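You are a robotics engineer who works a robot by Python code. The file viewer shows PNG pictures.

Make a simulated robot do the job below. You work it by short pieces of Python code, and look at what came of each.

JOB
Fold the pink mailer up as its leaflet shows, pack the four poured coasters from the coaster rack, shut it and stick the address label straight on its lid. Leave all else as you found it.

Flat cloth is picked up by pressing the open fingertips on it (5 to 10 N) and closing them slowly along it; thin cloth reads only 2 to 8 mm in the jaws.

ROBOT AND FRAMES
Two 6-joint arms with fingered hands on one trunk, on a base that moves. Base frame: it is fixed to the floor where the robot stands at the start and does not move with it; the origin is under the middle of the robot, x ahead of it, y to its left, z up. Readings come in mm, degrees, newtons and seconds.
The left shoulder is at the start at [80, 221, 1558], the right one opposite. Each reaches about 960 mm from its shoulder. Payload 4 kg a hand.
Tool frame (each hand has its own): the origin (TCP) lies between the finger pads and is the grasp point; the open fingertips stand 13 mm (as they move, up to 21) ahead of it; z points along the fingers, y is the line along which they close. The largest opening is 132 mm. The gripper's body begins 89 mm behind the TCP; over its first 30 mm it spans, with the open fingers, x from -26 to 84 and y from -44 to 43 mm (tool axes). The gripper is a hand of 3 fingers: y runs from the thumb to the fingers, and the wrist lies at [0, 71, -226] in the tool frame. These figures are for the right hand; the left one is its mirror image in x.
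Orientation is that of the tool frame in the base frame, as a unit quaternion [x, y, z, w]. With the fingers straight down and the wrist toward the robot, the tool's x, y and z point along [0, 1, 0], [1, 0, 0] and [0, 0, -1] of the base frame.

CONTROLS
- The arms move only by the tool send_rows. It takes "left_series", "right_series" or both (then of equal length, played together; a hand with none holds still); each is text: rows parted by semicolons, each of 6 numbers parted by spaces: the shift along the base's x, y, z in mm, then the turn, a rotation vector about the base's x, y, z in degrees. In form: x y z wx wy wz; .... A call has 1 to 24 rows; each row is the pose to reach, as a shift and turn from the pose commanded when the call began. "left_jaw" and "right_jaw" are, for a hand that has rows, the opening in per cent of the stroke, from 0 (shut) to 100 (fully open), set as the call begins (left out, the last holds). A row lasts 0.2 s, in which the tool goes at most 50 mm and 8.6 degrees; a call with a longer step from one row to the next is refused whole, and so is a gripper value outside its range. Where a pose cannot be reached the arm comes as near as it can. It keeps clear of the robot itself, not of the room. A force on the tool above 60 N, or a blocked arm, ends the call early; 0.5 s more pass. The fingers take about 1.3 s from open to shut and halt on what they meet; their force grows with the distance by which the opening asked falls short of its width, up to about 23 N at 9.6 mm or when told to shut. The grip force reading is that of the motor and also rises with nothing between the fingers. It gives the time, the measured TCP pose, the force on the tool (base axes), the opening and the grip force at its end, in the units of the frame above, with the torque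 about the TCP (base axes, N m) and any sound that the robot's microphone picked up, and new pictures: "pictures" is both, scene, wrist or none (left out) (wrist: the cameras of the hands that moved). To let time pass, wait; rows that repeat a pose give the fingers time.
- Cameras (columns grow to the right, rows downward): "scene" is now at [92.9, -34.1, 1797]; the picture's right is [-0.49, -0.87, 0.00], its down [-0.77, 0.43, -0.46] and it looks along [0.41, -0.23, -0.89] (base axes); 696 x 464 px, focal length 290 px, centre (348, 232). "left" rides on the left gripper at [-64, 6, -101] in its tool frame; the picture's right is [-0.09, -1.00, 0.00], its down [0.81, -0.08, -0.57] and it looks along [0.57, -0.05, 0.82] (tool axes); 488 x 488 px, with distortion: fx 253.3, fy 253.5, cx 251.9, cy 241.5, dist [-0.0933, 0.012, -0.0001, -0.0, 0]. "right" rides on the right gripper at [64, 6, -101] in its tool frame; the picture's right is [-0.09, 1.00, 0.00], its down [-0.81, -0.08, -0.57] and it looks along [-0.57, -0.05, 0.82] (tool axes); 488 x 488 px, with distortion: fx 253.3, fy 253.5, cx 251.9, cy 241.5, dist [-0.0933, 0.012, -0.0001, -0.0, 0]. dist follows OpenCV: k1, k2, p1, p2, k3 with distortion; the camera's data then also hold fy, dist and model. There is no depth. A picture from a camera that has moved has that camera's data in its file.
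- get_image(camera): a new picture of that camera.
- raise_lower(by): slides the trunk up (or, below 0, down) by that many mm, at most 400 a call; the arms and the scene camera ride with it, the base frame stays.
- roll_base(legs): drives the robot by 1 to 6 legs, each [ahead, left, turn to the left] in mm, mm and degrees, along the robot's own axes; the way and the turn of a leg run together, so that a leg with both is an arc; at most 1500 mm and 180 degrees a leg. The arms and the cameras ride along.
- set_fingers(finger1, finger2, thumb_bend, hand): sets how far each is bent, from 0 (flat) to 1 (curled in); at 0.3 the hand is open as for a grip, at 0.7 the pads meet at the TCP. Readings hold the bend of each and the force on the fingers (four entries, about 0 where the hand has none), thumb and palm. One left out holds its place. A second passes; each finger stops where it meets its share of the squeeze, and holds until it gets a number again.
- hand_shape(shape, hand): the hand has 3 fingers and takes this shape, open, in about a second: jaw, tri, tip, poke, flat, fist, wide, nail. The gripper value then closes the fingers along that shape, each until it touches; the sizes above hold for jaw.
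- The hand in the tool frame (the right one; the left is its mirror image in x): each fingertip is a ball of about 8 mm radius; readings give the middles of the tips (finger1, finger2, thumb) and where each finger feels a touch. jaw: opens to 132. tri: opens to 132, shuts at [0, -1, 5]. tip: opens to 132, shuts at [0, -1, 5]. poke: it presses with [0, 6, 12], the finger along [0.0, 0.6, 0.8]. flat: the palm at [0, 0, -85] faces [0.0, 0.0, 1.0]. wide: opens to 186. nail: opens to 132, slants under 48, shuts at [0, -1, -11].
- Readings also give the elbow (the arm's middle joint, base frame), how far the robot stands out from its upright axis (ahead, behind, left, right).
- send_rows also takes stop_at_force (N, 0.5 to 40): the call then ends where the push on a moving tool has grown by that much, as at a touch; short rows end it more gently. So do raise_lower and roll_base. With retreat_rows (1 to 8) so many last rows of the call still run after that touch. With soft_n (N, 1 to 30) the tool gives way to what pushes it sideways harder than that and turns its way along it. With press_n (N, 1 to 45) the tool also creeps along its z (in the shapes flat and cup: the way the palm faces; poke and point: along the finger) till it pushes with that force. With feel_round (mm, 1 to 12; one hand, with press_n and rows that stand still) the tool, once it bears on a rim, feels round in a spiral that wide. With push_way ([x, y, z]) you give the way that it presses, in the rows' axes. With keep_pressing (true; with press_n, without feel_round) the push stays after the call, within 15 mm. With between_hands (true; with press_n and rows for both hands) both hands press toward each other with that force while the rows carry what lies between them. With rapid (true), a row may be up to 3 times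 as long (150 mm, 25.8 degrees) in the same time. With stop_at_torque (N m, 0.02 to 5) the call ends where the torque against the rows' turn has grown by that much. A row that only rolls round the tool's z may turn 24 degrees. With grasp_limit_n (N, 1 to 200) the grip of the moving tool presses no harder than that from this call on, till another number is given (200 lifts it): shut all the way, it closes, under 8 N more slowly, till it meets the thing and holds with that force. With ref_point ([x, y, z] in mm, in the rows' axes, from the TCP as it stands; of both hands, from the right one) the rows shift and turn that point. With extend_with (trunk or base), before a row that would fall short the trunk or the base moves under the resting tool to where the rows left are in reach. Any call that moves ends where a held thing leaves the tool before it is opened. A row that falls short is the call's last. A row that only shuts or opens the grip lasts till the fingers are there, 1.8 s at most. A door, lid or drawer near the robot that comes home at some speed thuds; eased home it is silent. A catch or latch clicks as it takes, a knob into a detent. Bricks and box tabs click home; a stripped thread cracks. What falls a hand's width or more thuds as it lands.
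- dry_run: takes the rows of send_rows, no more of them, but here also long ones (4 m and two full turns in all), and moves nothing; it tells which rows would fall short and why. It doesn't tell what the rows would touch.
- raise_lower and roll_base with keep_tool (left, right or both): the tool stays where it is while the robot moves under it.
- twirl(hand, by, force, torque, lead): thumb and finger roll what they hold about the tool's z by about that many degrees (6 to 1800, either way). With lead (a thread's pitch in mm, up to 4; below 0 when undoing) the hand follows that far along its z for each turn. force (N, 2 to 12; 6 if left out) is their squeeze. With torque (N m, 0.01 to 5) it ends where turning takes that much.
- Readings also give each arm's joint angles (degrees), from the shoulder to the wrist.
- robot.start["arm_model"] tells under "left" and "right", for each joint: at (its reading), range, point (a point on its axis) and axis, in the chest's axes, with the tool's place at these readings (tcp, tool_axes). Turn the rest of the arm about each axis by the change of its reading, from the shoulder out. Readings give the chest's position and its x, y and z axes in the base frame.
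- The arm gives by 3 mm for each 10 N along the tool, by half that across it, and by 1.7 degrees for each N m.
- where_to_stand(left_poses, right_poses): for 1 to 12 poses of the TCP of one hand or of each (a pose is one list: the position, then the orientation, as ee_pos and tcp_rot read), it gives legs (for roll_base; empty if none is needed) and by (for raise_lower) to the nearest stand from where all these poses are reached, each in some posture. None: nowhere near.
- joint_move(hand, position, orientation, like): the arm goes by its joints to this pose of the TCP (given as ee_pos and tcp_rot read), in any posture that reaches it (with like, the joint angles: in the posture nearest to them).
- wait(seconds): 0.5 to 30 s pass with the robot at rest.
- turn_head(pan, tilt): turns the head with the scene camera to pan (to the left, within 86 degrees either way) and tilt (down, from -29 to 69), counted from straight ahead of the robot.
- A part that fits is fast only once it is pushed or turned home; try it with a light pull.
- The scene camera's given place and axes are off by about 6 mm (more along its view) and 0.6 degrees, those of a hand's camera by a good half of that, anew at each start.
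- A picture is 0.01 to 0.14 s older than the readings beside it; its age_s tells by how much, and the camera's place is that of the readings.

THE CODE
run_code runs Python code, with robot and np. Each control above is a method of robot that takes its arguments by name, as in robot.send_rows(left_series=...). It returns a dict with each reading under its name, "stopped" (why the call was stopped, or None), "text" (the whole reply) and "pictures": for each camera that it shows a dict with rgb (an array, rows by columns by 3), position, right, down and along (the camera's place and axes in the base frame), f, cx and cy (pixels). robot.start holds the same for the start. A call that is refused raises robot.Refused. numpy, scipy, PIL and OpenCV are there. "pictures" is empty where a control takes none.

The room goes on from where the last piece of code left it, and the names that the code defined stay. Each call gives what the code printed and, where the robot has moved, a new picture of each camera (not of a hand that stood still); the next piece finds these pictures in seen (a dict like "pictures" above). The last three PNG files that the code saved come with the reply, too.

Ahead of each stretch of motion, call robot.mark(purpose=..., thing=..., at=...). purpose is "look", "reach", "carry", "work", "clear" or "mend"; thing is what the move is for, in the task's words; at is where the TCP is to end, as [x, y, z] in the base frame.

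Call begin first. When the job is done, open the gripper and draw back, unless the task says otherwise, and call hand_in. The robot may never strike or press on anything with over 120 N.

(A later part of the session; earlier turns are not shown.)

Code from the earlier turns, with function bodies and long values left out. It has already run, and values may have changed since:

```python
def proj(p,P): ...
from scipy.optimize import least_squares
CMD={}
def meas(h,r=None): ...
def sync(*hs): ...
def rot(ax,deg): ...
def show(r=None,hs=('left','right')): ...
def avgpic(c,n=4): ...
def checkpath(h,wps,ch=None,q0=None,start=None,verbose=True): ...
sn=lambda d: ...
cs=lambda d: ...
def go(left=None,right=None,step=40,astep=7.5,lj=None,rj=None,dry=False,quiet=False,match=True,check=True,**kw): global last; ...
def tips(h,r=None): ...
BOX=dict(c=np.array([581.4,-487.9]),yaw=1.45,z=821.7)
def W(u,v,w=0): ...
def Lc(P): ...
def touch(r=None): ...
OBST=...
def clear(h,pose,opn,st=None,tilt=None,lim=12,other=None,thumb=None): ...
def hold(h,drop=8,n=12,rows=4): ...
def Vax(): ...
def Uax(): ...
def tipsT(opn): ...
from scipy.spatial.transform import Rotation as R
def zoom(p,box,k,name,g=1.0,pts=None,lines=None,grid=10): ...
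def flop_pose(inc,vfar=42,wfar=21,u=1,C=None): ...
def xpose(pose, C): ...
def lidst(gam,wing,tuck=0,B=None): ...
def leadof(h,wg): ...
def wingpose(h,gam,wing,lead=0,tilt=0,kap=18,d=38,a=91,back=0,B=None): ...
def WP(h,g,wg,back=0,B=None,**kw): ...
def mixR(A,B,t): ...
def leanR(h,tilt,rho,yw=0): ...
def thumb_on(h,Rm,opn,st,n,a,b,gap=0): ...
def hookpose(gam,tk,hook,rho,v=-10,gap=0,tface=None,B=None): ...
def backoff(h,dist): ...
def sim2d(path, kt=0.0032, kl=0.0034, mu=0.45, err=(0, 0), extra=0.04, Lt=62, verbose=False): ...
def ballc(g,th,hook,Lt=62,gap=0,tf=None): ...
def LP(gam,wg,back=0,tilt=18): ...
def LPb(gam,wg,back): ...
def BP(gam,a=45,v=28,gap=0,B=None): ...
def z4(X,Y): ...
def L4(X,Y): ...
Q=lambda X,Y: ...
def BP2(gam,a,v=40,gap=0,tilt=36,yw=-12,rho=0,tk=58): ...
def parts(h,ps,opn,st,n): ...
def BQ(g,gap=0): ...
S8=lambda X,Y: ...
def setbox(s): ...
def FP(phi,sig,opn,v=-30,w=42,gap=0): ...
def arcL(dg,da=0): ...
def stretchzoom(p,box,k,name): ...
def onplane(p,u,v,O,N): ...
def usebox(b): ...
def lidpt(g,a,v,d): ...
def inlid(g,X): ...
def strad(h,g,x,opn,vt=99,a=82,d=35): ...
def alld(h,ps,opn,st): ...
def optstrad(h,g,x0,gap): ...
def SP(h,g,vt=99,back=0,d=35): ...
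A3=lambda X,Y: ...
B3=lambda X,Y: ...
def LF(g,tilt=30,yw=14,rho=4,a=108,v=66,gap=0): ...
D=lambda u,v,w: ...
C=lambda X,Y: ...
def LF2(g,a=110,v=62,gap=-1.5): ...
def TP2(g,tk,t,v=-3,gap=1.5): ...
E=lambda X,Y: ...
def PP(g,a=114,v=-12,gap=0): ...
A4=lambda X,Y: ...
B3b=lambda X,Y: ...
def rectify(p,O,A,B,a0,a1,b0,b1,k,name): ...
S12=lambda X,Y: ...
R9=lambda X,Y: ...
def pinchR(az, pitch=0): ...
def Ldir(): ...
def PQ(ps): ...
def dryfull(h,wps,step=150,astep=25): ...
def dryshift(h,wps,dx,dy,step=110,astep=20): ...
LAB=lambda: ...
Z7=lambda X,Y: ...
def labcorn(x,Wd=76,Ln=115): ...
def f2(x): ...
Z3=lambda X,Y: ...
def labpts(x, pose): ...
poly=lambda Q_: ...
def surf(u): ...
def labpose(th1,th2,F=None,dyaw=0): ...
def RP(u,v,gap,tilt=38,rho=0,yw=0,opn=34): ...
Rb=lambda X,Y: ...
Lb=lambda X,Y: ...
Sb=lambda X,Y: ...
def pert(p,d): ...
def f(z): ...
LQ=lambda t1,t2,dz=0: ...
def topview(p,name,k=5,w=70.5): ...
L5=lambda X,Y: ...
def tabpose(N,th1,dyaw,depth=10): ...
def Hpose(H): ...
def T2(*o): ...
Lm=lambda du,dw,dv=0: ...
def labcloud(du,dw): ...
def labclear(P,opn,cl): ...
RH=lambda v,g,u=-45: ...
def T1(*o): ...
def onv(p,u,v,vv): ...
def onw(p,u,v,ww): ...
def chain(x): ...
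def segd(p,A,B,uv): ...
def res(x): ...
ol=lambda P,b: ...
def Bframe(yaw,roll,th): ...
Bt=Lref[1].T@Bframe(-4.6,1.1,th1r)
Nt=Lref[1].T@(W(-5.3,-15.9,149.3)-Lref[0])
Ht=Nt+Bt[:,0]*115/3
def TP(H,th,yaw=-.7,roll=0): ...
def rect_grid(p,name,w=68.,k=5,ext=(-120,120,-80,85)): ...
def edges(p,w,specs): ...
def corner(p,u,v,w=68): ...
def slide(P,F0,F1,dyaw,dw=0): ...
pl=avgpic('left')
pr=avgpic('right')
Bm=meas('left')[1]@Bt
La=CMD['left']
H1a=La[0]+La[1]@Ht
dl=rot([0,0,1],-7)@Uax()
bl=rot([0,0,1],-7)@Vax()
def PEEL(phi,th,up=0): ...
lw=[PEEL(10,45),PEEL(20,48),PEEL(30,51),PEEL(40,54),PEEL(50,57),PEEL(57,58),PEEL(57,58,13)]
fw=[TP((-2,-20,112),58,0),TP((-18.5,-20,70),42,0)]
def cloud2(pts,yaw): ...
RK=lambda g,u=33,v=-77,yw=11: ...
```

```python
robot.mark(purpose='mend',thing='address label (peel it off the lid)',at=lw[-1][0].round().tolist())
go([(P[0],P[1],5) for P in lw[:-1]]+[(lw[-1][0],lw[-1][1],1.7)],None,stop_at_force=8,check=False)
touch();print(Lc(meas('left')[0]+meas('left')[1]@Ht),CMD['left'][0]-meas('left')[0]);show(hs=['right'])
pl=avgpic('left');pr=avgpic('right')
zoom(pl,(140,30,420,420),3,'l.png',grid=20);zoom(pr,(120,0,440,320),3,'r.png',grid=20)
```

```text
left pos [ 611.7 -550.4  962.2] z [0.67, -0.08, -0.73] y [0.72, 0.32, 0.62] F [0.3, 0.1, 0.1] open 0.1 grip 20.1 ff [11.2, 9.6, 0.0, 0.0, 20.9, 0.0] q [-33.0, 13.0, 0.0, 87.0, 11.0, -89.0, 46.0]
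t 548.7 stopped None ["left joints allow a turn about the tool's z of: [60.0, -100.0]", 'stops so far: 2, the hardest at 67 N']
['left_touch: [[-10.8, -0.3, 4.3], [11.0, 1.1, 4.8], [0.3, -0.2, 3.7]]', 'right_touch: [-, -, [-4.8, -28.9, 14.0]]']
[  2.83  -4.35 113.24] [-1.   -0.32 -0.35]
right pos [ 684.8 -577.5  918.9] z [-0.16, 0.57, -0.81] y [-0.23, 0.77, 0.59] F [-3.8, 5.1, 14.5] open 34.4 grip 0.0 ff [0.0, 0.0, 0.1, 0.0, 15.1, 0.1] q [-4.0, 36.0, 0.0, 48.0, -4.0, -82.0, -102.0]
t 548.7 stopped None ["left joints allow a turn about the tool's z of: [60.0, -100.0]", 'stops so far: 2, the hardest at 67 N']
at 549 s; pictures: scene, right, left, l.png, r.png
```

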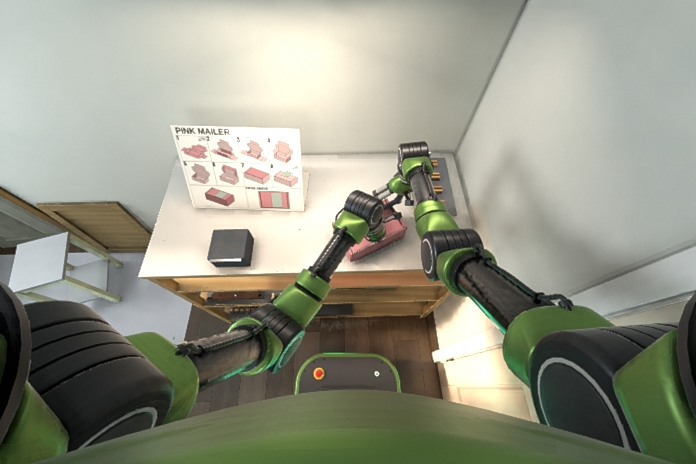

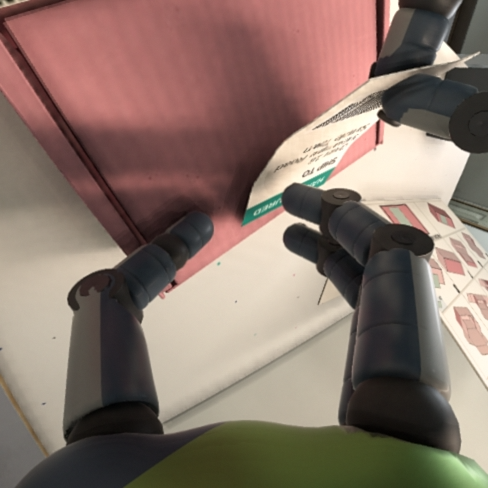

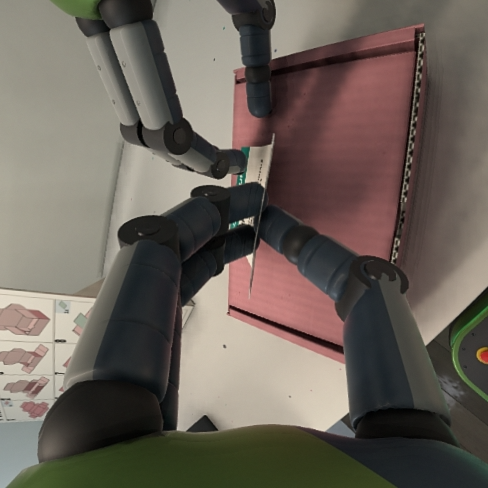

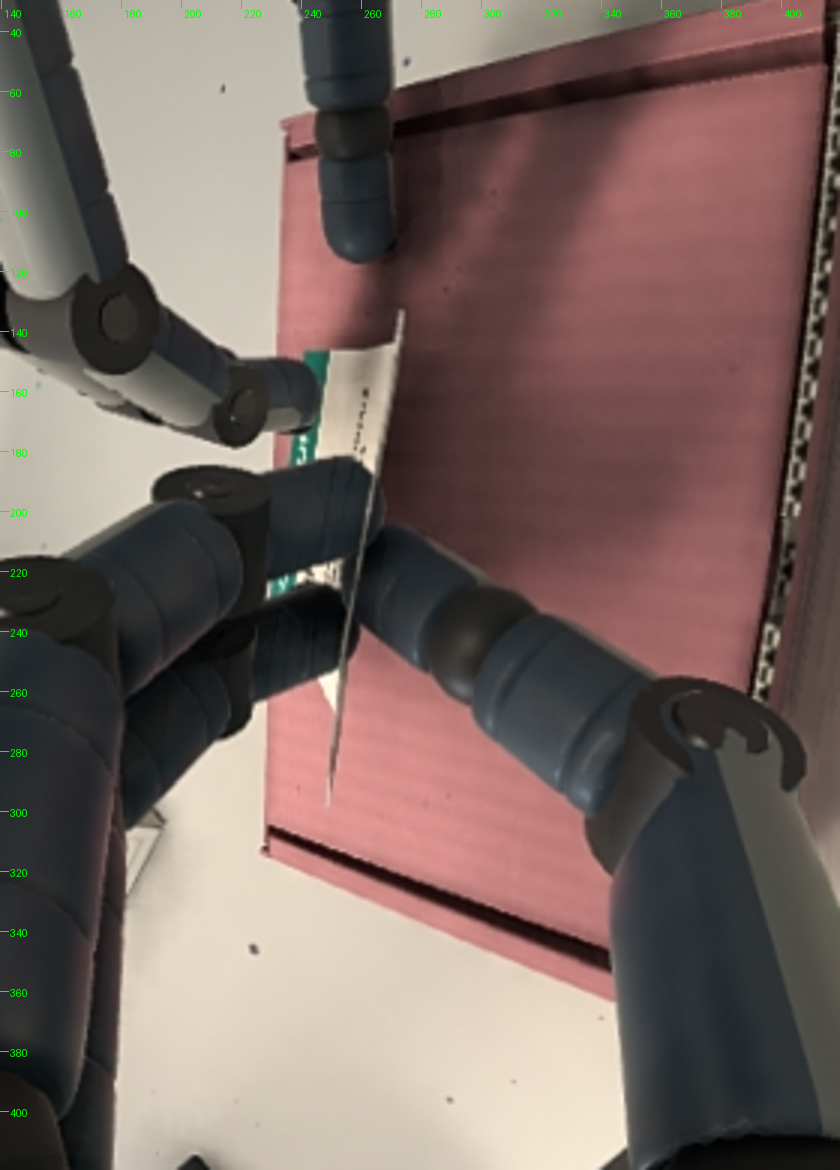

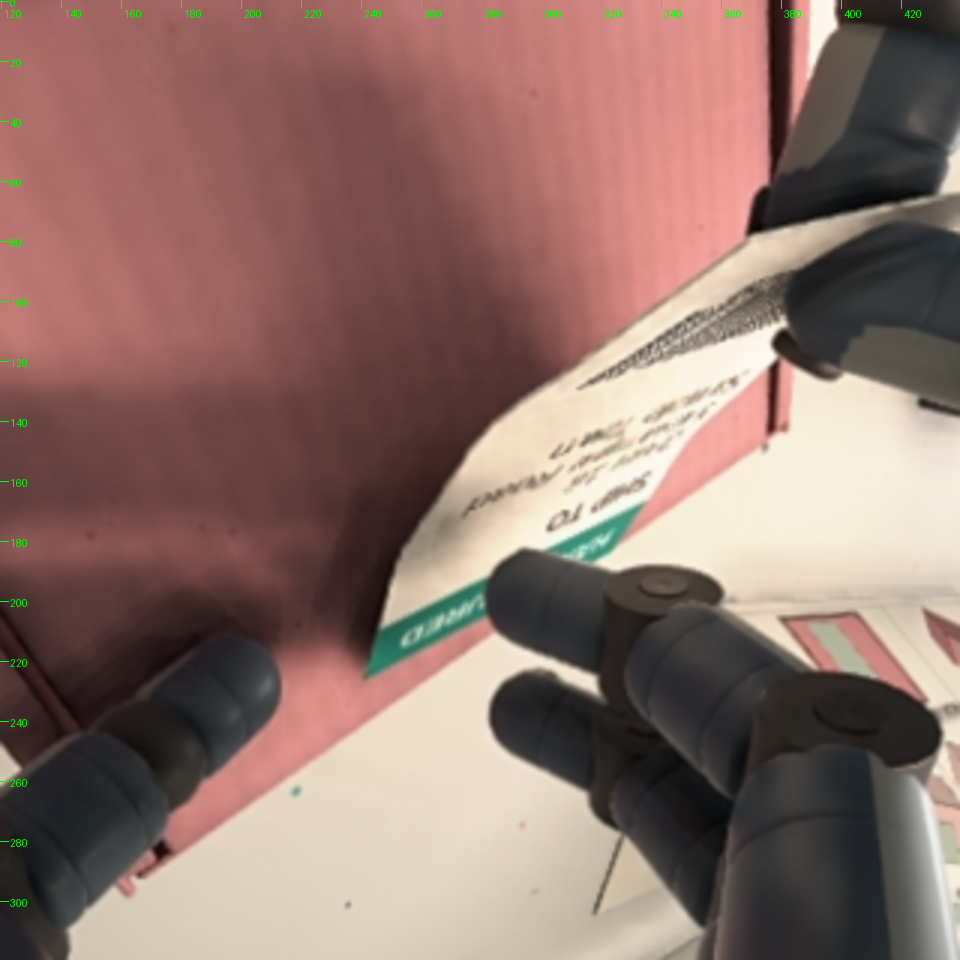

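```python
sync('left')
rect_grid(pr,'r.png');rect_grid(pl,'l.png')
print([np.round(Lc(t),1) for t in tips('right')],Lc(pl['position']),Lc(pr['position']))
e=edges(pr,68,{'backL':('u',66,(45,85),5),'backR':('u',66,(-85,-35),4)})
e2=edges(pl,68,{'front':('u',-66,(-85,-15),2.5),'backL':('u',66,(55,88),5),'backR':('u',66,(-90,-50),5)})
```

```text
[array([ 31.8, -33.1, 107.1]), array([ 55.2, -37.7, 106.9]), array([ 36. , -77.3,  77. ])] [-79.85 -15.9  236.45] [ -37.28 -100.73  184.  ]
backL at 65.0 : 66.8 yaw 0.16 rms 0.06 21 21
backR at -60.0 : 67.3 yaw 0.24 rms 0.05 26 26
front at -50.0 : -64.5 yaw -0.18 rms 0.08 33 36
backL at 71.5 : 67.2 yaw -1.05 rms 0.16 16 17
backR at -70.0 : 66.6 yaw -0.46 rms 0.1 21 21
at 549 s; pictures: r.png, l.png
```

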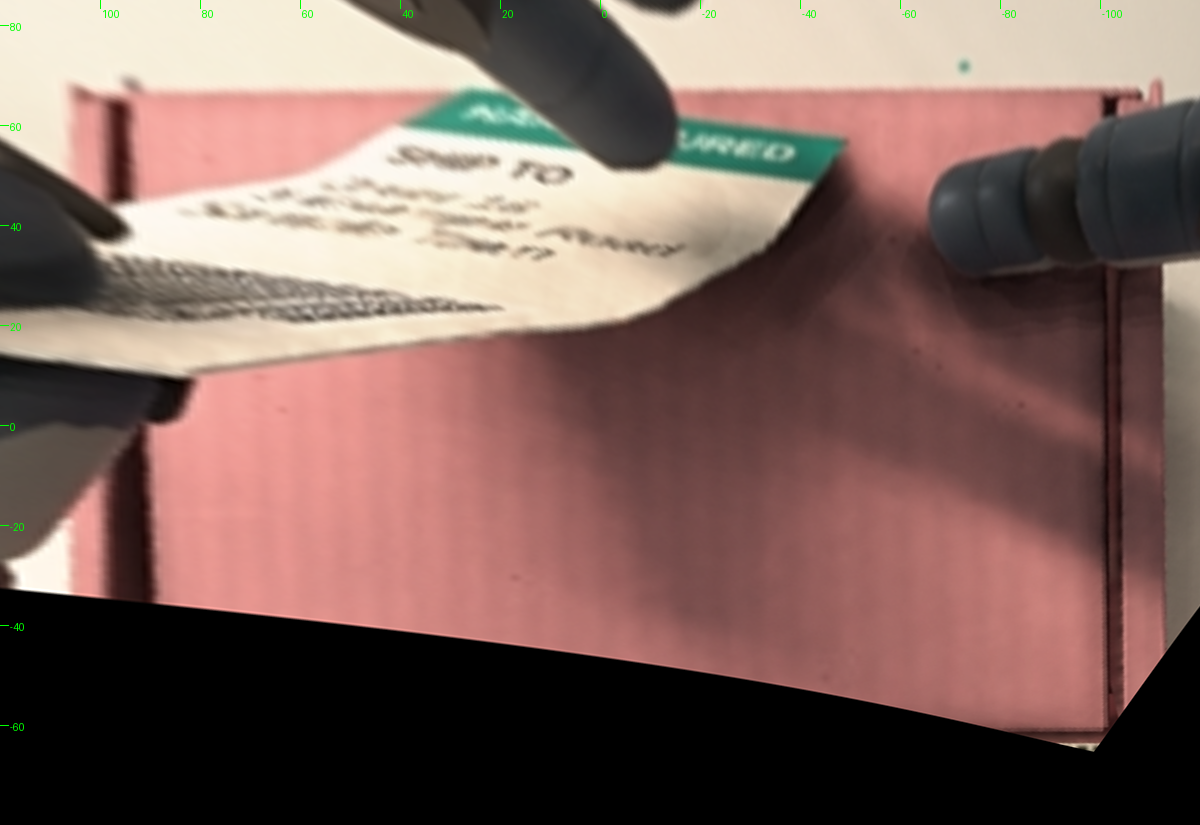

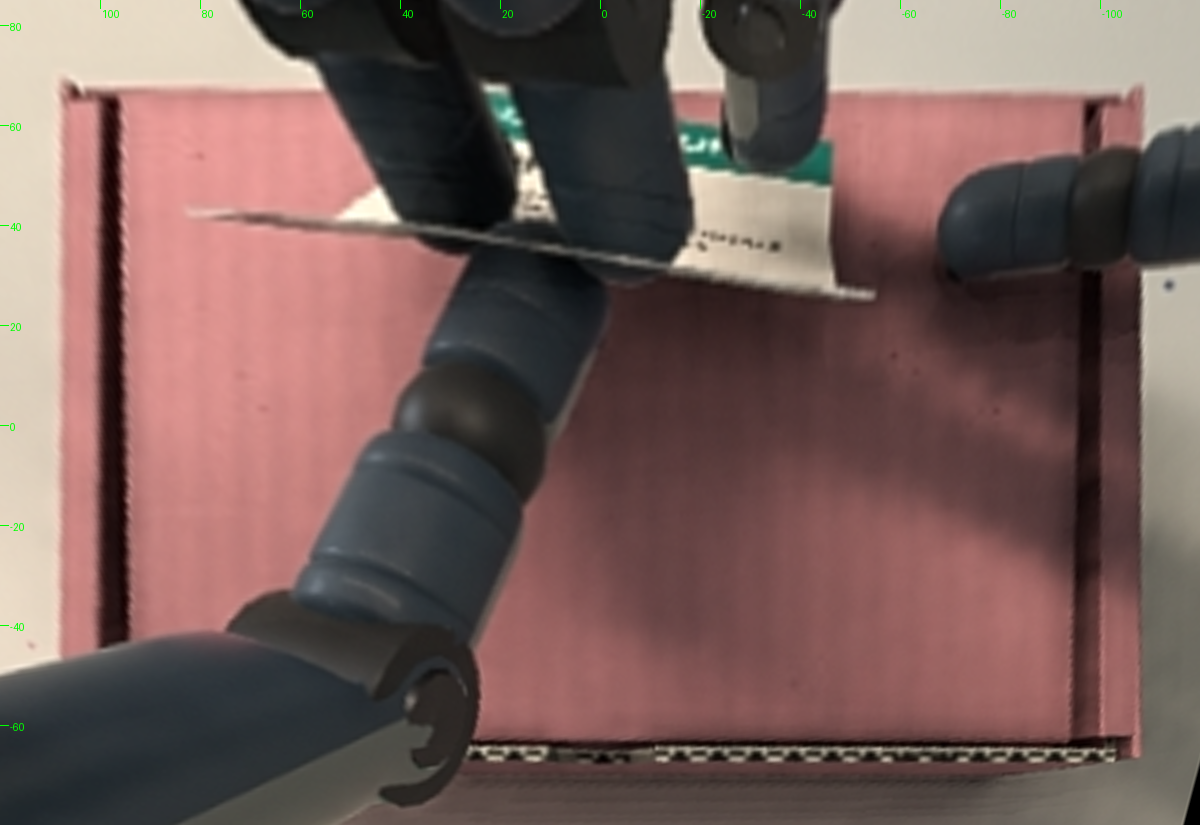

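```python
zoom(pr,(225,40,488,240),4,'r.png',grid=10);zoom(pl,(215,120,300,310),5,'l.png',grid=10)
```

```text
at 549 s; pictures: r.png, l.png
```

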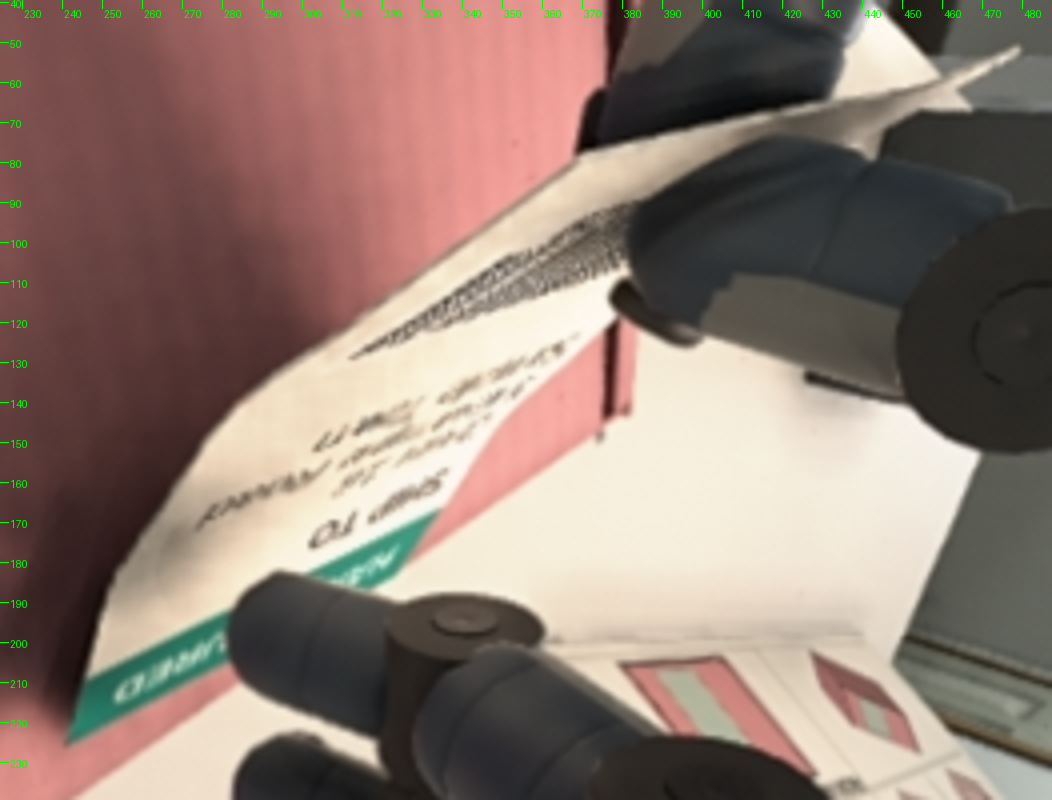

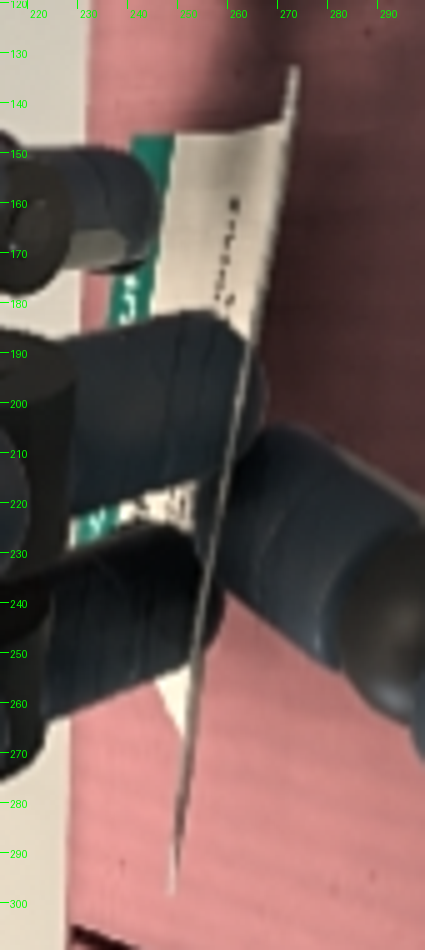

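```python
def res(x):
    P,b=chain(x);Rr=[q-38*b for q in P];Lf=[q+38*b for q in P];r=[]
    pl_=pert(pl,np.r_[x[8:11],0,0,0]);pr_=pert(pr,np.r_[x[11:14],0,0,0])
    pt=lambda p,X,uv,w=1:list((proj(p,W(*X))[0]-np.array(uv))*w)
    r+=pt(pl_,Rr[0],(273.3,132.3))+pt(pl_,Lf[0],(248.7,298.7))+pt(pl_,Rr[3],(241,146.3))
    r+=pt(pr_,Rr[0],(368.7,78.3))+pt(pr_,Lf[0],(479.5,50.5),.5)+pt(pr_,Rr[3],(241,225.7))+pt(pr_,Lf[3],(322.7,183.7))
    hb=P[3]+(P[2]-P[3])*18.8/38.3
    r+=pt(pr_,hb-38*b,(245.5,208.5))+pt(pr_,hb+38*b,(334.3,166.2))+pt(pl_,hb-38*b,(249.3,146))
    r+=[segd(pl_,Rr[3],Lf[3],np.array([235.8,184.5])),segd(pl_,Lf[1],Lf[2],np.array([248.5,261.5]))*.5]
    r+=[segd(pr_,Rr[0],Rr[1],np.array([330,106.5])),segd(pr_,Rr[1],Rr[2],np.array([265,164.5]))*.5,segd(pr_,Lf[1],Lf[2],np.array([362,132.3]))*.5]
    r+=[(P[3][2]-68.3)*1]+list(x[8:14]/2)
    return np.array(r)
so=least_squares(res,np.r_[-15,-2,147,-7,0,62,50,30,np.zeros(6)],loss='soft_l1');XC=so.x;print(XC.round(1),so.fun.round(1));P,b=chain(XC);print(np.round(P,1),b.round(3))
print(np.sqrt(np.diag(np.linalg.inv(so.jac.T@so.jac))).round(1))
Lm_=meas('left');print(Lc(Lm_[0]+Lm_[1]@Nt),Lc(Lm_[0]+Lm_[1]@Ht),R.from_matrix(np.stack([Uax(),Vax(),[0,0,1.]],1).T@Lm_[1]@Bt).as_euler('ZXY',degrees=True).round(1))
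zoom(pr,(225,40,488,240),4,'r.png',lines=ol(P,b))
```

```text
[-17.4  -1.  146.4  -6.9   0.5  57.6  44.9  30.2   0.7  -0.9   1.3  -0.7   0.9   0.8] [ 0.1 -0.7 -1.2  0.1 -0.   0.6  0.1 -0.6 -0.7  1.6  0.2  0.7  0.3 -0.3  0.2  0.9 -0.4 -0.3  0.3  0.5  0.3 -0.8 -0.1  1.  -0.6 -0.5  0.3 -0.4  0.7 -0.3  0.4  0.4]
[[-17.4  -1.  146.4]
 [  3.   -3.1 114.1]
 [ 30.   -6.2  87. ]
 [ 62.9 -10.   67.8]] [0.12 0.99 0.01]
[1.6 1.7 1.1 0.4 0.3 1.5 2.1 1.7 1.6 1.7 1.2 1.6 1.7 1.1]
[-17.47  -2.77 145.72] [  2.83  -4.35 113.24] [-5.2  0.5 57.9]
at 549 s; pictures: r.png
```

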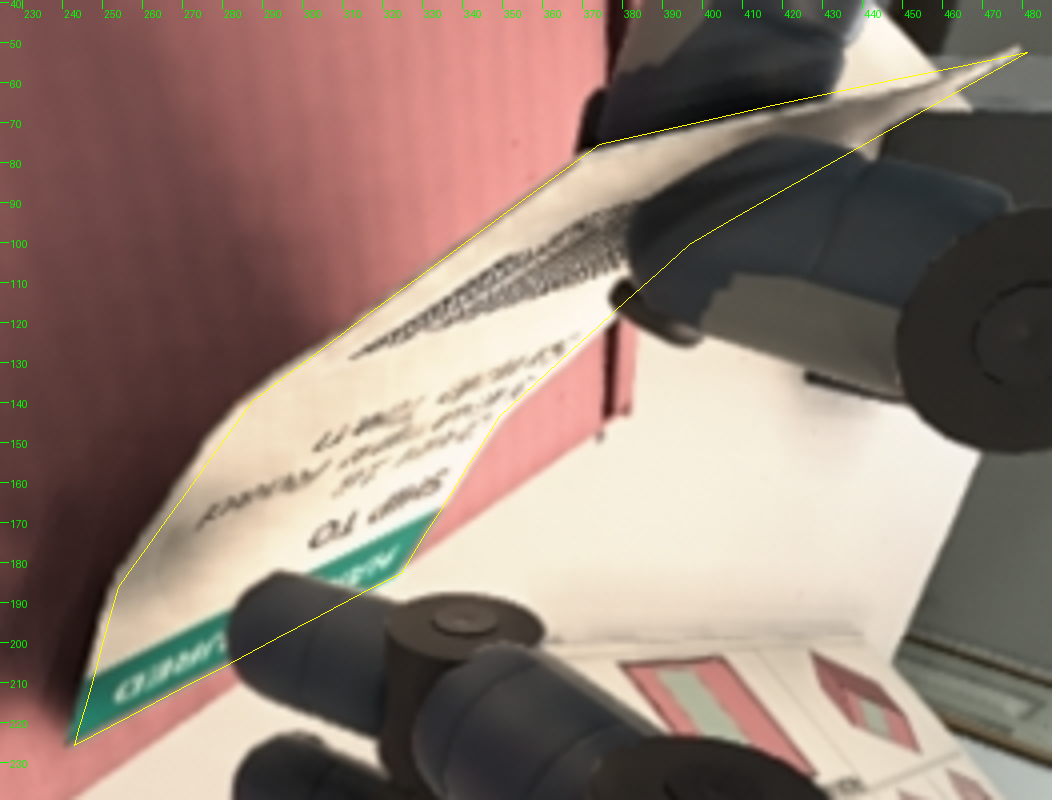

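```python
Lref=meas('left')
Bt=Lref[1].T@Bframe(-7.2,.5,57.8);Nt=Lref[1].T@(W(-17.4,-1.4,146.2)-Lref[0]);Ht=Nt+Bt[:,0]*115/3
print(Lc(Lref[0]+Lref[1]@Ht))
A1=TP((0,-12,118),58,-3.6,.25);A2=TP((-2.5,-20.3,113.5),57.5,0,0)
robot.mark(purpose='carry',thing='address label (square it with the lid)',at=A2[0].round().tolist())
go([A1,A2],None,step=5,astep=2)
touch();print(Lc(meas('left')[0]+meas('left')[1]@Ht),CMD['left'][0]-meas('left')[0],R.from_matrix(np.stack([Uax(),Vax(),[0,0,1.]],1).T@meas('left')[1]@Bt).as_euler('ZXY',degrees=True).round(1));show(hs=['right'])
pl=avgpic('left');pr=avgpic('right')
rect_grid(pr,'r.png');rect_grid(pl,'l.png');zoom(pr,(205,40,488,260),4,'z.png',grid=10)
e=edges(pr,68,{'backL':('u',66,(45,85),5),'backR':('u',66,(-85,-35),4),'farR':('u',58,(-54,-25),4)})
e2=edges(pl,68,{'front':('u',-65,(-85,-25),2.5),'backL':('u',66,(55,88),5),'backR':('u',66,(-90,-60),5)})
```

```text
[  2.9   -3.68 113.76]
left pos [ 614.5 -569.5  961.1] z [0.68, -0.0, -0.73] y [0.67, 0.41, 0.62] F [0.1, -0.9, 0.6] open 0.1 grip 20.5 ff [10.6, 9.3, 0.1, 0.0, 20.4, 0.1] q [-37.0, 16.0, 0.0, 84.0, 9.0, -85.0, 56.0]
t 550.4 stopped None ["left joints allow a turn about the tool's z of: [30.0, -90.0]", 'stops so far: 2, the hardest at 67 N']
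['left_touch: [[-11.0, 0.3, 4.2], [11.2, 1.0, 4.3], [0.3, 1.6, 3.8]]', 'right_touch: [-, -, [-5.3, -28.3, 14.1]]']
[ -3.03 -20.12 112.73] [0.51 0.06 0.74] [-0.3  0.2 57.6]
right pos [ 683.7 -578.4  917.3] z [-0.16, 0.57, -0.81] y [-0.23, 0.77, 0.59] F [-2.2, 2.6, 15.3] open 34.2 grip 0.2 ff [0.1, 0.0, 0.0, 0.0, 15.4, 0.1] q [-4.0, 36.0, 0.0, 48.0, -4.0, -82.0, -102.0]
t 550.4 stopped None ["left joints allow a turn about the tool's z of: [30.0, -90.0]", 'stops so far: 2, the hardest at 67 N']
backL at 65.0 : 67.6 yaw 0.16 rms 0.06 21 21
backR at -60.0 : 68.0 yaw 0.18 rms 0.05 26 26
farR at -39.5 : 56.6 yaw -1.16 rms 0.02 14 15
front at -55.0 : -66.6 yaw -0.06 rms 0.06 31 31
backL at 71.5 : 64.6 yaw -0.83 rms 0.32 14 17
backR at -75.0 : 64.6 yaw -0.01 rms 0.11 16 16
at 550 s; pictures: scene, left, r.png, l.png, z.png
```

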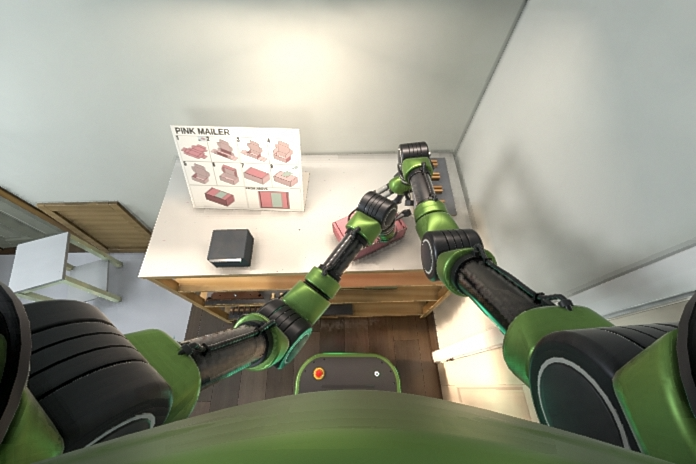

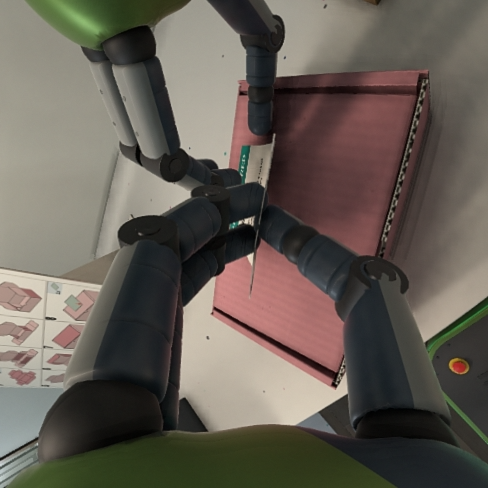

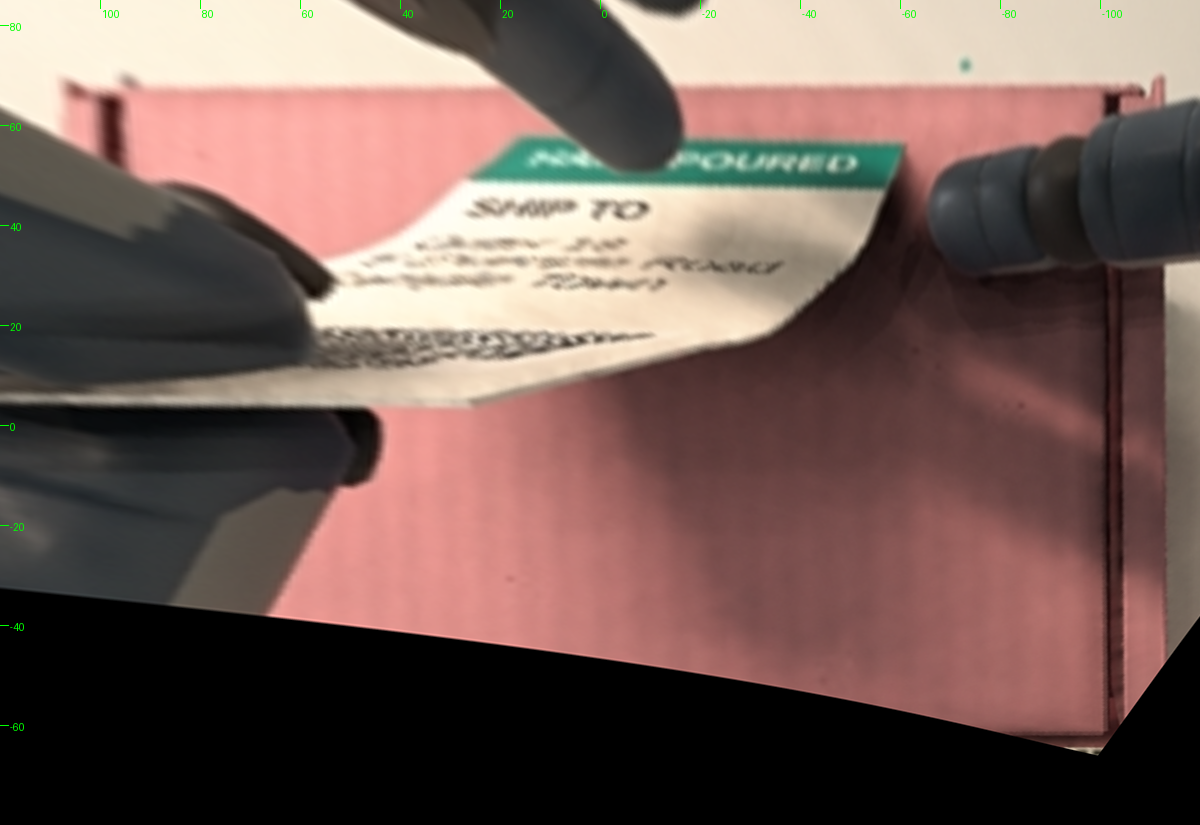

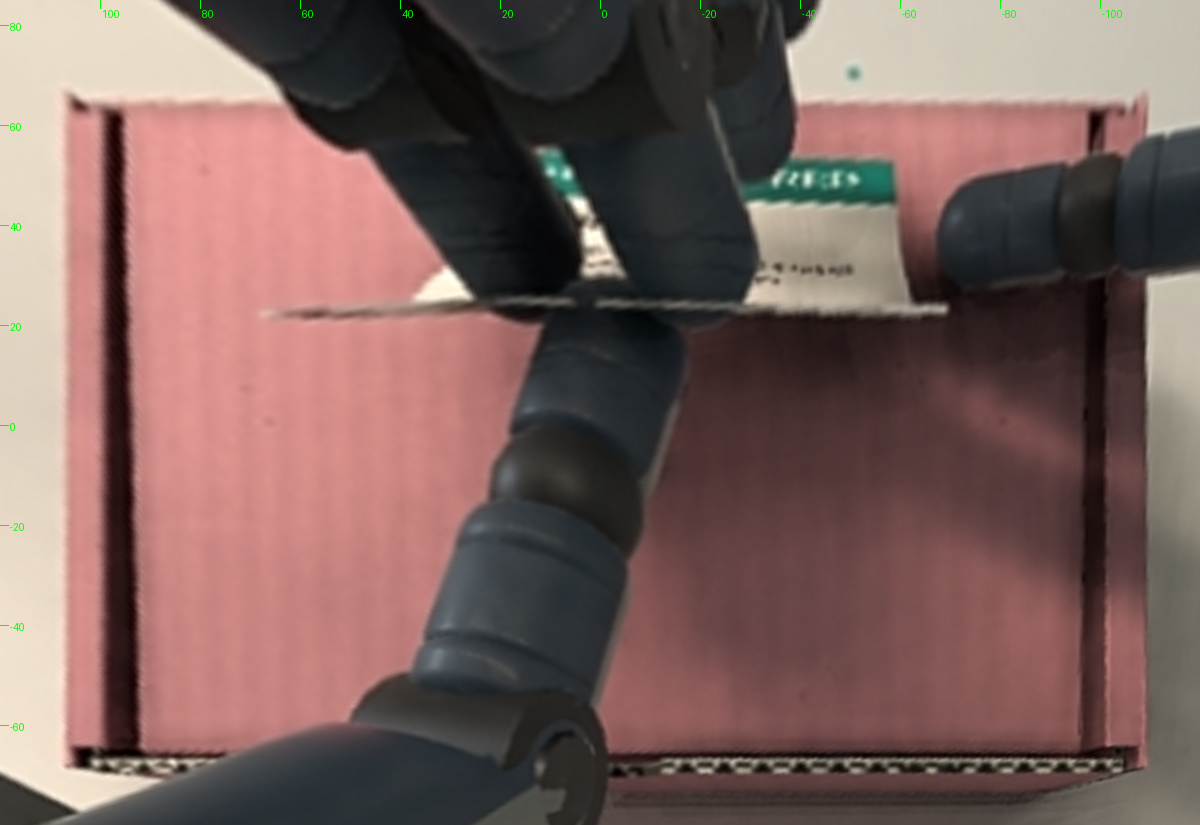

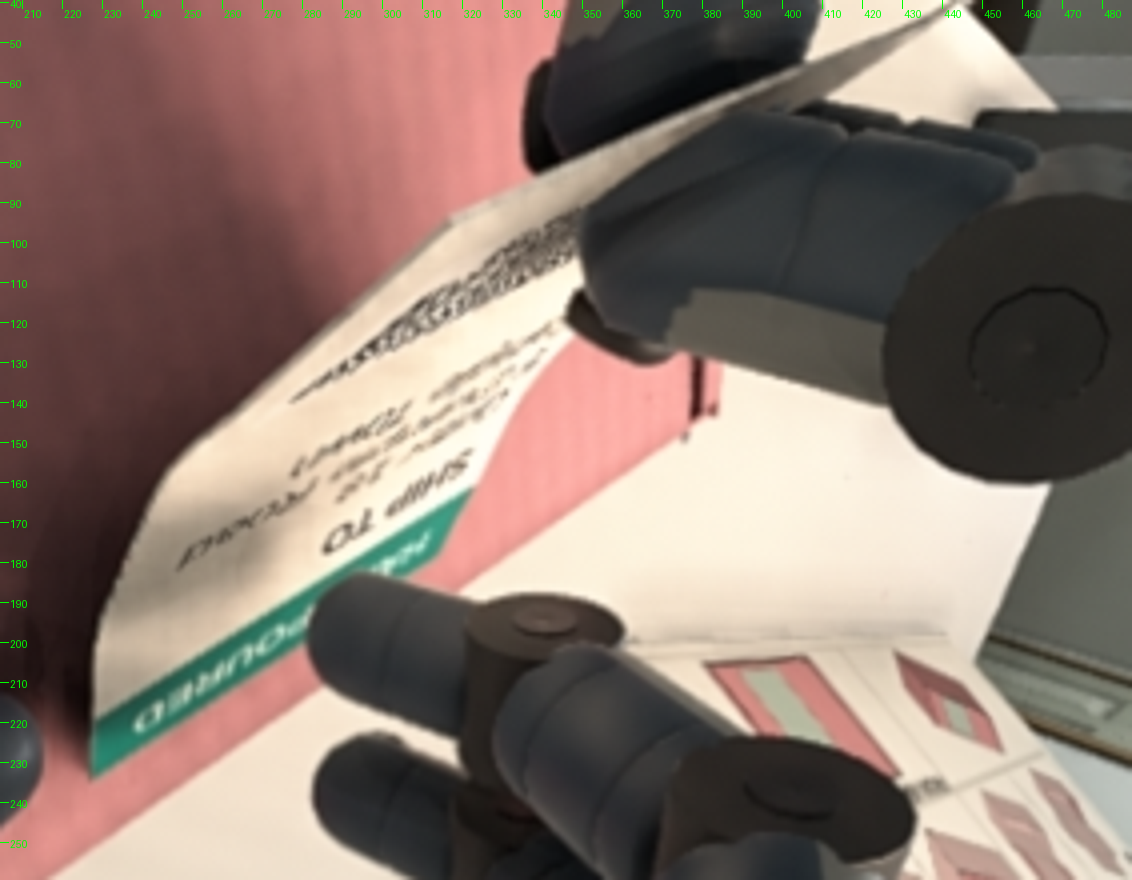

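```python
dw=[TP((-9.5,-20.2,101),54,.3),TP((-13.5,-20.2,90),50,.3),TP((-16.3,-20.2,81.5),47,.3),TP((-18.2,-20.2,75),45,.3),TP((-18.7,-20.2,70),44,.3)]
print(clear('left',dw[-1],0,lim=12),checkpath('left',dw))
robot.mark(purpose='carry',thing='address label (lay it down on the lid)',at=dw[-1][0].round().tolist())
go(dw,None,step=5,astep=2)
touch();print(Lc(meas('left')[0]+meas('left')[1]@Ht),CMD['left'][0]-meas('left')[0],R.from_matrix(np.stack([Uax(),Vax(),[0,0,1.]],1).T@meas('left')[1]@Bt).as_euler('ZXY',degrees=True).round(1));show(hs=['right'])
pl=avgpic('left');pr=avgpic('right')
rect_grid(pr,'r.png');rect_grid(pl,'l.png')
e=edges(pr,68,{'backL':('u',66,(45,85),5),'backR':('u',66,(-85,-35),4),'farR':('u',58,(-54,-25),4),'hdr':('u',39,(-54,10),4),'right':('v',-60,(-10,52),4)})
e2=edges(pl,68,{'front':('u',-65,(-85,-25),2.5),'right':('v',-58,(-8,50),4)})
```

```text
left worst 0.0 end q [-44.  12.   0.  75.  -6. -69.  62.] min [-44.  12.   0.  75.  -6. -81.  57.] max [-39.  15.   0.  81.   5. -69.  62.]
{'F': (7, 'th2'), 'lid': (11, 'th2'), 'tuck': (11, 'th2')} (np.float64(8.156368604601318e-12), array([-44.35,  12.48,   0.  ,  75.26,  -5.61, -68.79,  62.24]))
left pos [ 595.3 -578.9  912.7] z [0.82, 0.07, -0.57] y [0.52, 0.34, 0.79] F [2.7, -0.7, 0.5] open 0.1 grip 19.6 ff [9.8, 9.5, 0.0, 0.0, 18.8, 0.0] q [-44.0, 12.0, 0.0, 76.0, -6.0, -69.0, 62.0]
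t 553.5 stopped None ["left joints allow a turn about the tool's z of: [260.0, -70.0]", 'stops so far: 2, the hardest at 67 N']
['left_touch: [[-11.2, -0.5, 4.0], [11.0, 0.3, 3.7], [-0.5, 0.2, 4.0]]', 'right_touch: [-, -, [-4.6, -28.0, 15.4]]']
[-18.85 -19.53  68.86] [ 0.35 -0.52  1.06] [ 0.3  0.2 44.2]
right pos [ 683.8 -578.5  917.8] z [-0.16, 0.57, -0.81] y [-0.23, 0.78, 0.59] F [-3.2, 4.4, 16.8] open 33.1 grip 0.1 ff [0.0, 0.1, 0.0, 0.1, 17.1, 0.1] q [-4.0, 36.0, 0.0, 48.0, -4.0, -82.0, -102.0]
t 553.5 stopped None ["left joints allow a turn about the tool's z of: [260.0, -70.0]", 'stops so far: 2, the hardest at 67 N']
backL at 65.0 : 67.6 yaw 0.04 rms 0.07 21 21
backR at -60.0 : 67.9 yaw 0.1 rms 0.05 26 26
farR at -39.5 : 58.1 yaw -0.51 rms 0.03 15 15
hdr at -22.0 : 39.1 yaw -0.62 rms 0.03 33 33
right at 21.0 : -60.0 yaw -0.62 rms 0.07 32 32
front at -55.0 : -66.2 yaw -0.14 rms 0.23 30 31
right at 21.0 : -57.6 yaw -0.64 rms 0.09 30 30
at 554 s; pictures: scene, left, r.png, l.png
```

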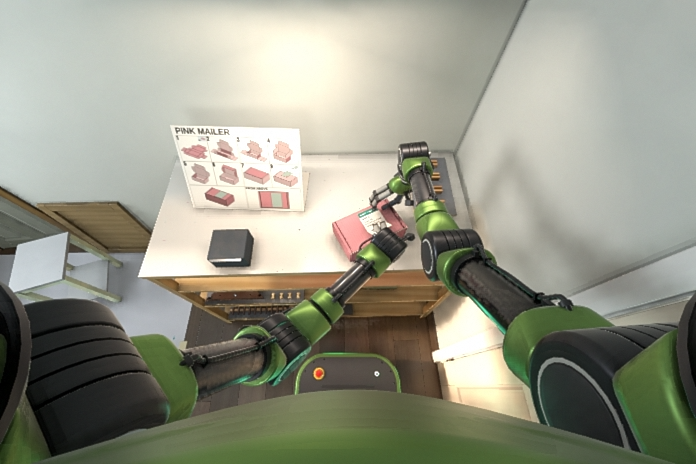

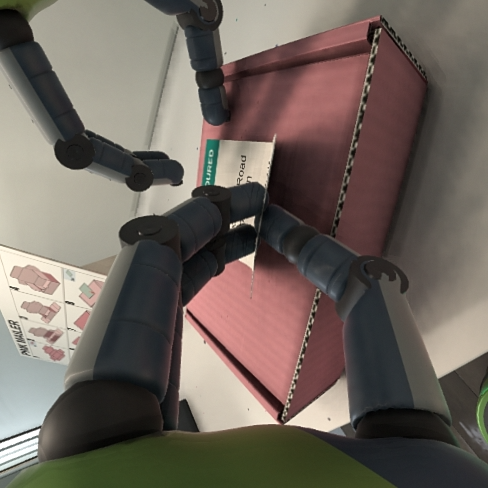

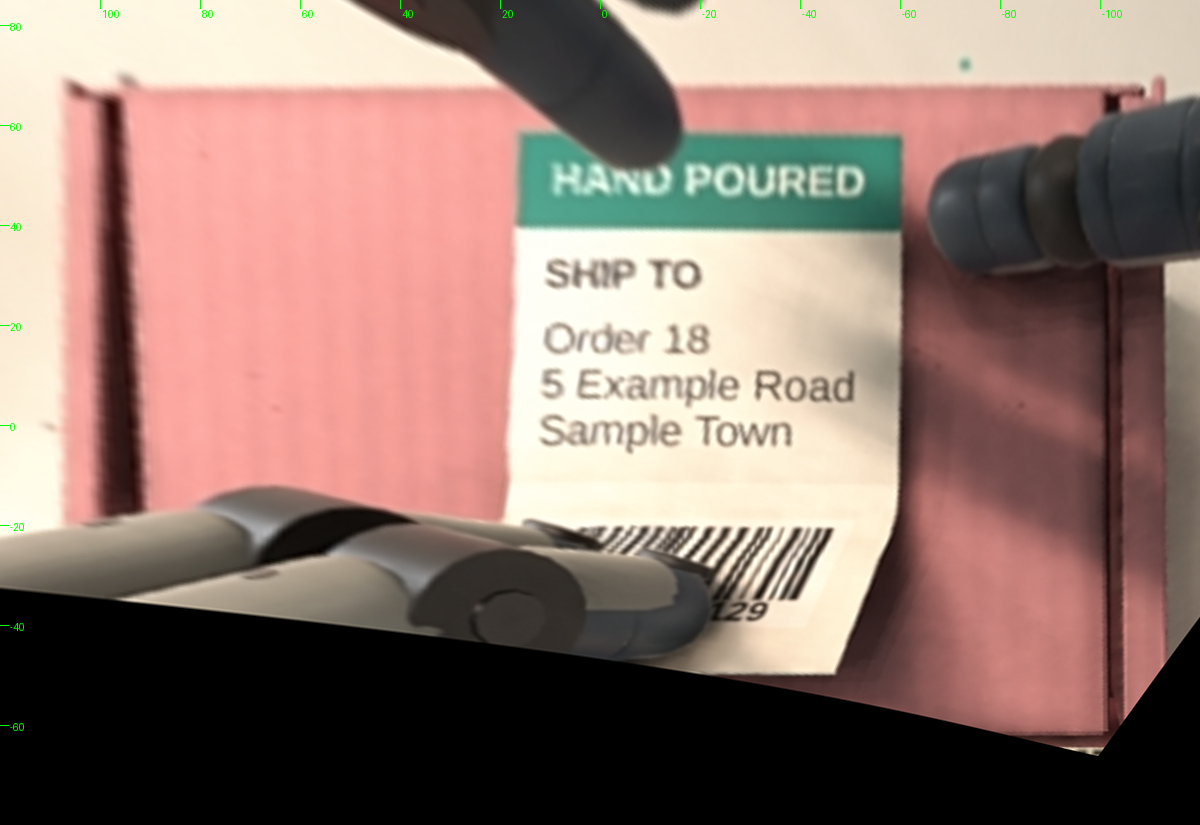

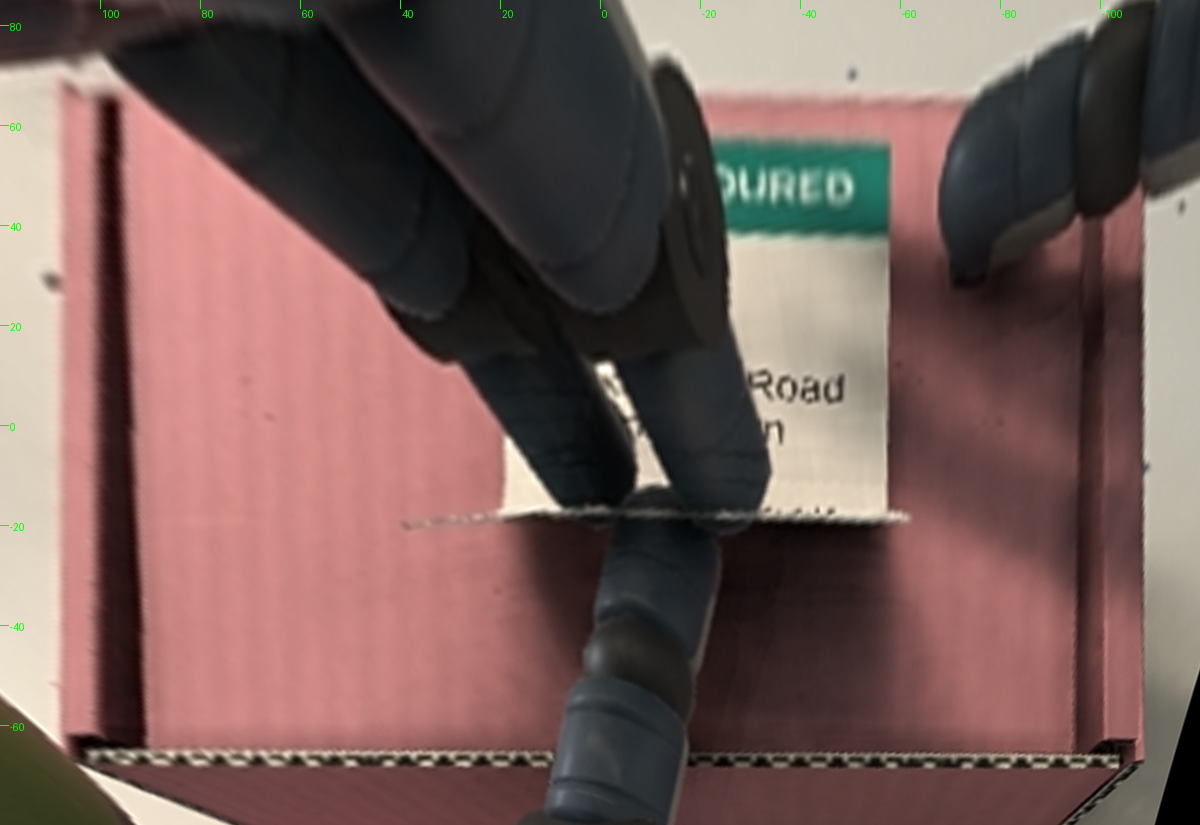

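```python
sync('left','right')
RL=lambda u,g,v=-20,yw=11,rho=0:RP(u,v,g,36,rho,yw,34)
for u in(38,2): print(clear('right',RL(u,0),34,other=(CMD['left'],0),lim=25))
up=(CMD['right'][0]+[0,0,16],CMD['right'][1])
robot.mark(purpose='work',thing='address label (press it on)',at=RL(38,0)[0].round().tolist())
try: go(None,[up],step=8,quiet=True,check=False)
except RuntimeError as e: print(e)
sync('right');print([np.round(Lc(t),1) for t in tips('right')])
go(None,[RL(36,11,-50),RL(38,4)],step=16,quiet=True)
print([np.round(Lc(t),1) for t in tips('right')])
go(None,[(CMD['right'][0]+[0,0,-7],CMD['right'][1],4.1)]+[(None,None)]*4,press_n=13,push_way=[0,0,-1])
touch();print([np.round(Lc(t),1) for t in tips('right')]);show(hs=['left'])
```

```text
{'B': (21, 'thT'), 'lid': (1, 'thT'), 'other': (25, 'cam')}
{'lid': (1, 'thT'), 'other': (16, 'cam')}
[array([ 28.3, -34.5, 116.6]), array([ 51.6, -39.2, 116.2]), array([ 30.8, -86.6,  79.1])]
[array([ 33.2,  25.6, 111.7]), array([ 56.6,  21. , 111.1]), array([ 37.4, -17.7,  81.6])]
right pos [ 661.4 -524.7  915.9] z [-0.16, 0.56, -0.81] y [-0.23, 0.78, 0.58] F [-4.0, -2.0, 19.3] open 31.3 grip 0.0 ff [0.1, 0.0, 0.0, 0.1, 18.8, 0.1] q [-10.0, 32.0, 0.0, 52.0, -4.0, -84.0, -96.0]
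t 558.0 stopped None ["right joints allow a turn about the tool's z of: [30.0, -70.0]", 'stops so far: 2, the hardest at 67 N']
['left_touch: [[-10.8, 0.3, 5.3], [11.1, 1.4, 4.3], [-0.1, 0.2, 3.6]]', 'right_touch: [-, -, [-3.7, -22.2, 14.3]]']
[array([ 35.3,  24.6, 104.1]), array([ 58.6,  19.9, 103.7]), array([ 39.9, -15.9,  78.7])]
left pos [ 595.  -579.3  912.5] z [0.82, 0.07, -0.57] y [0.52, 0.34, 0.79] F [2.1, 0.7, -0.6] open 0.1 grip 19.9 ff [9.7, 10.3, 0.0, 0.0, 18.9, 0.0] q [-44.0, 12.0, 0.0, 76.0, -6.0, -69.0, 62.0]
t 558.0 stopped None ["right joints allow a turn about the tool's z of: [30.0, -70.0]", 'stops so far: 2, the hardest at 67 N']
at 558 s; pictures: scene, right
```

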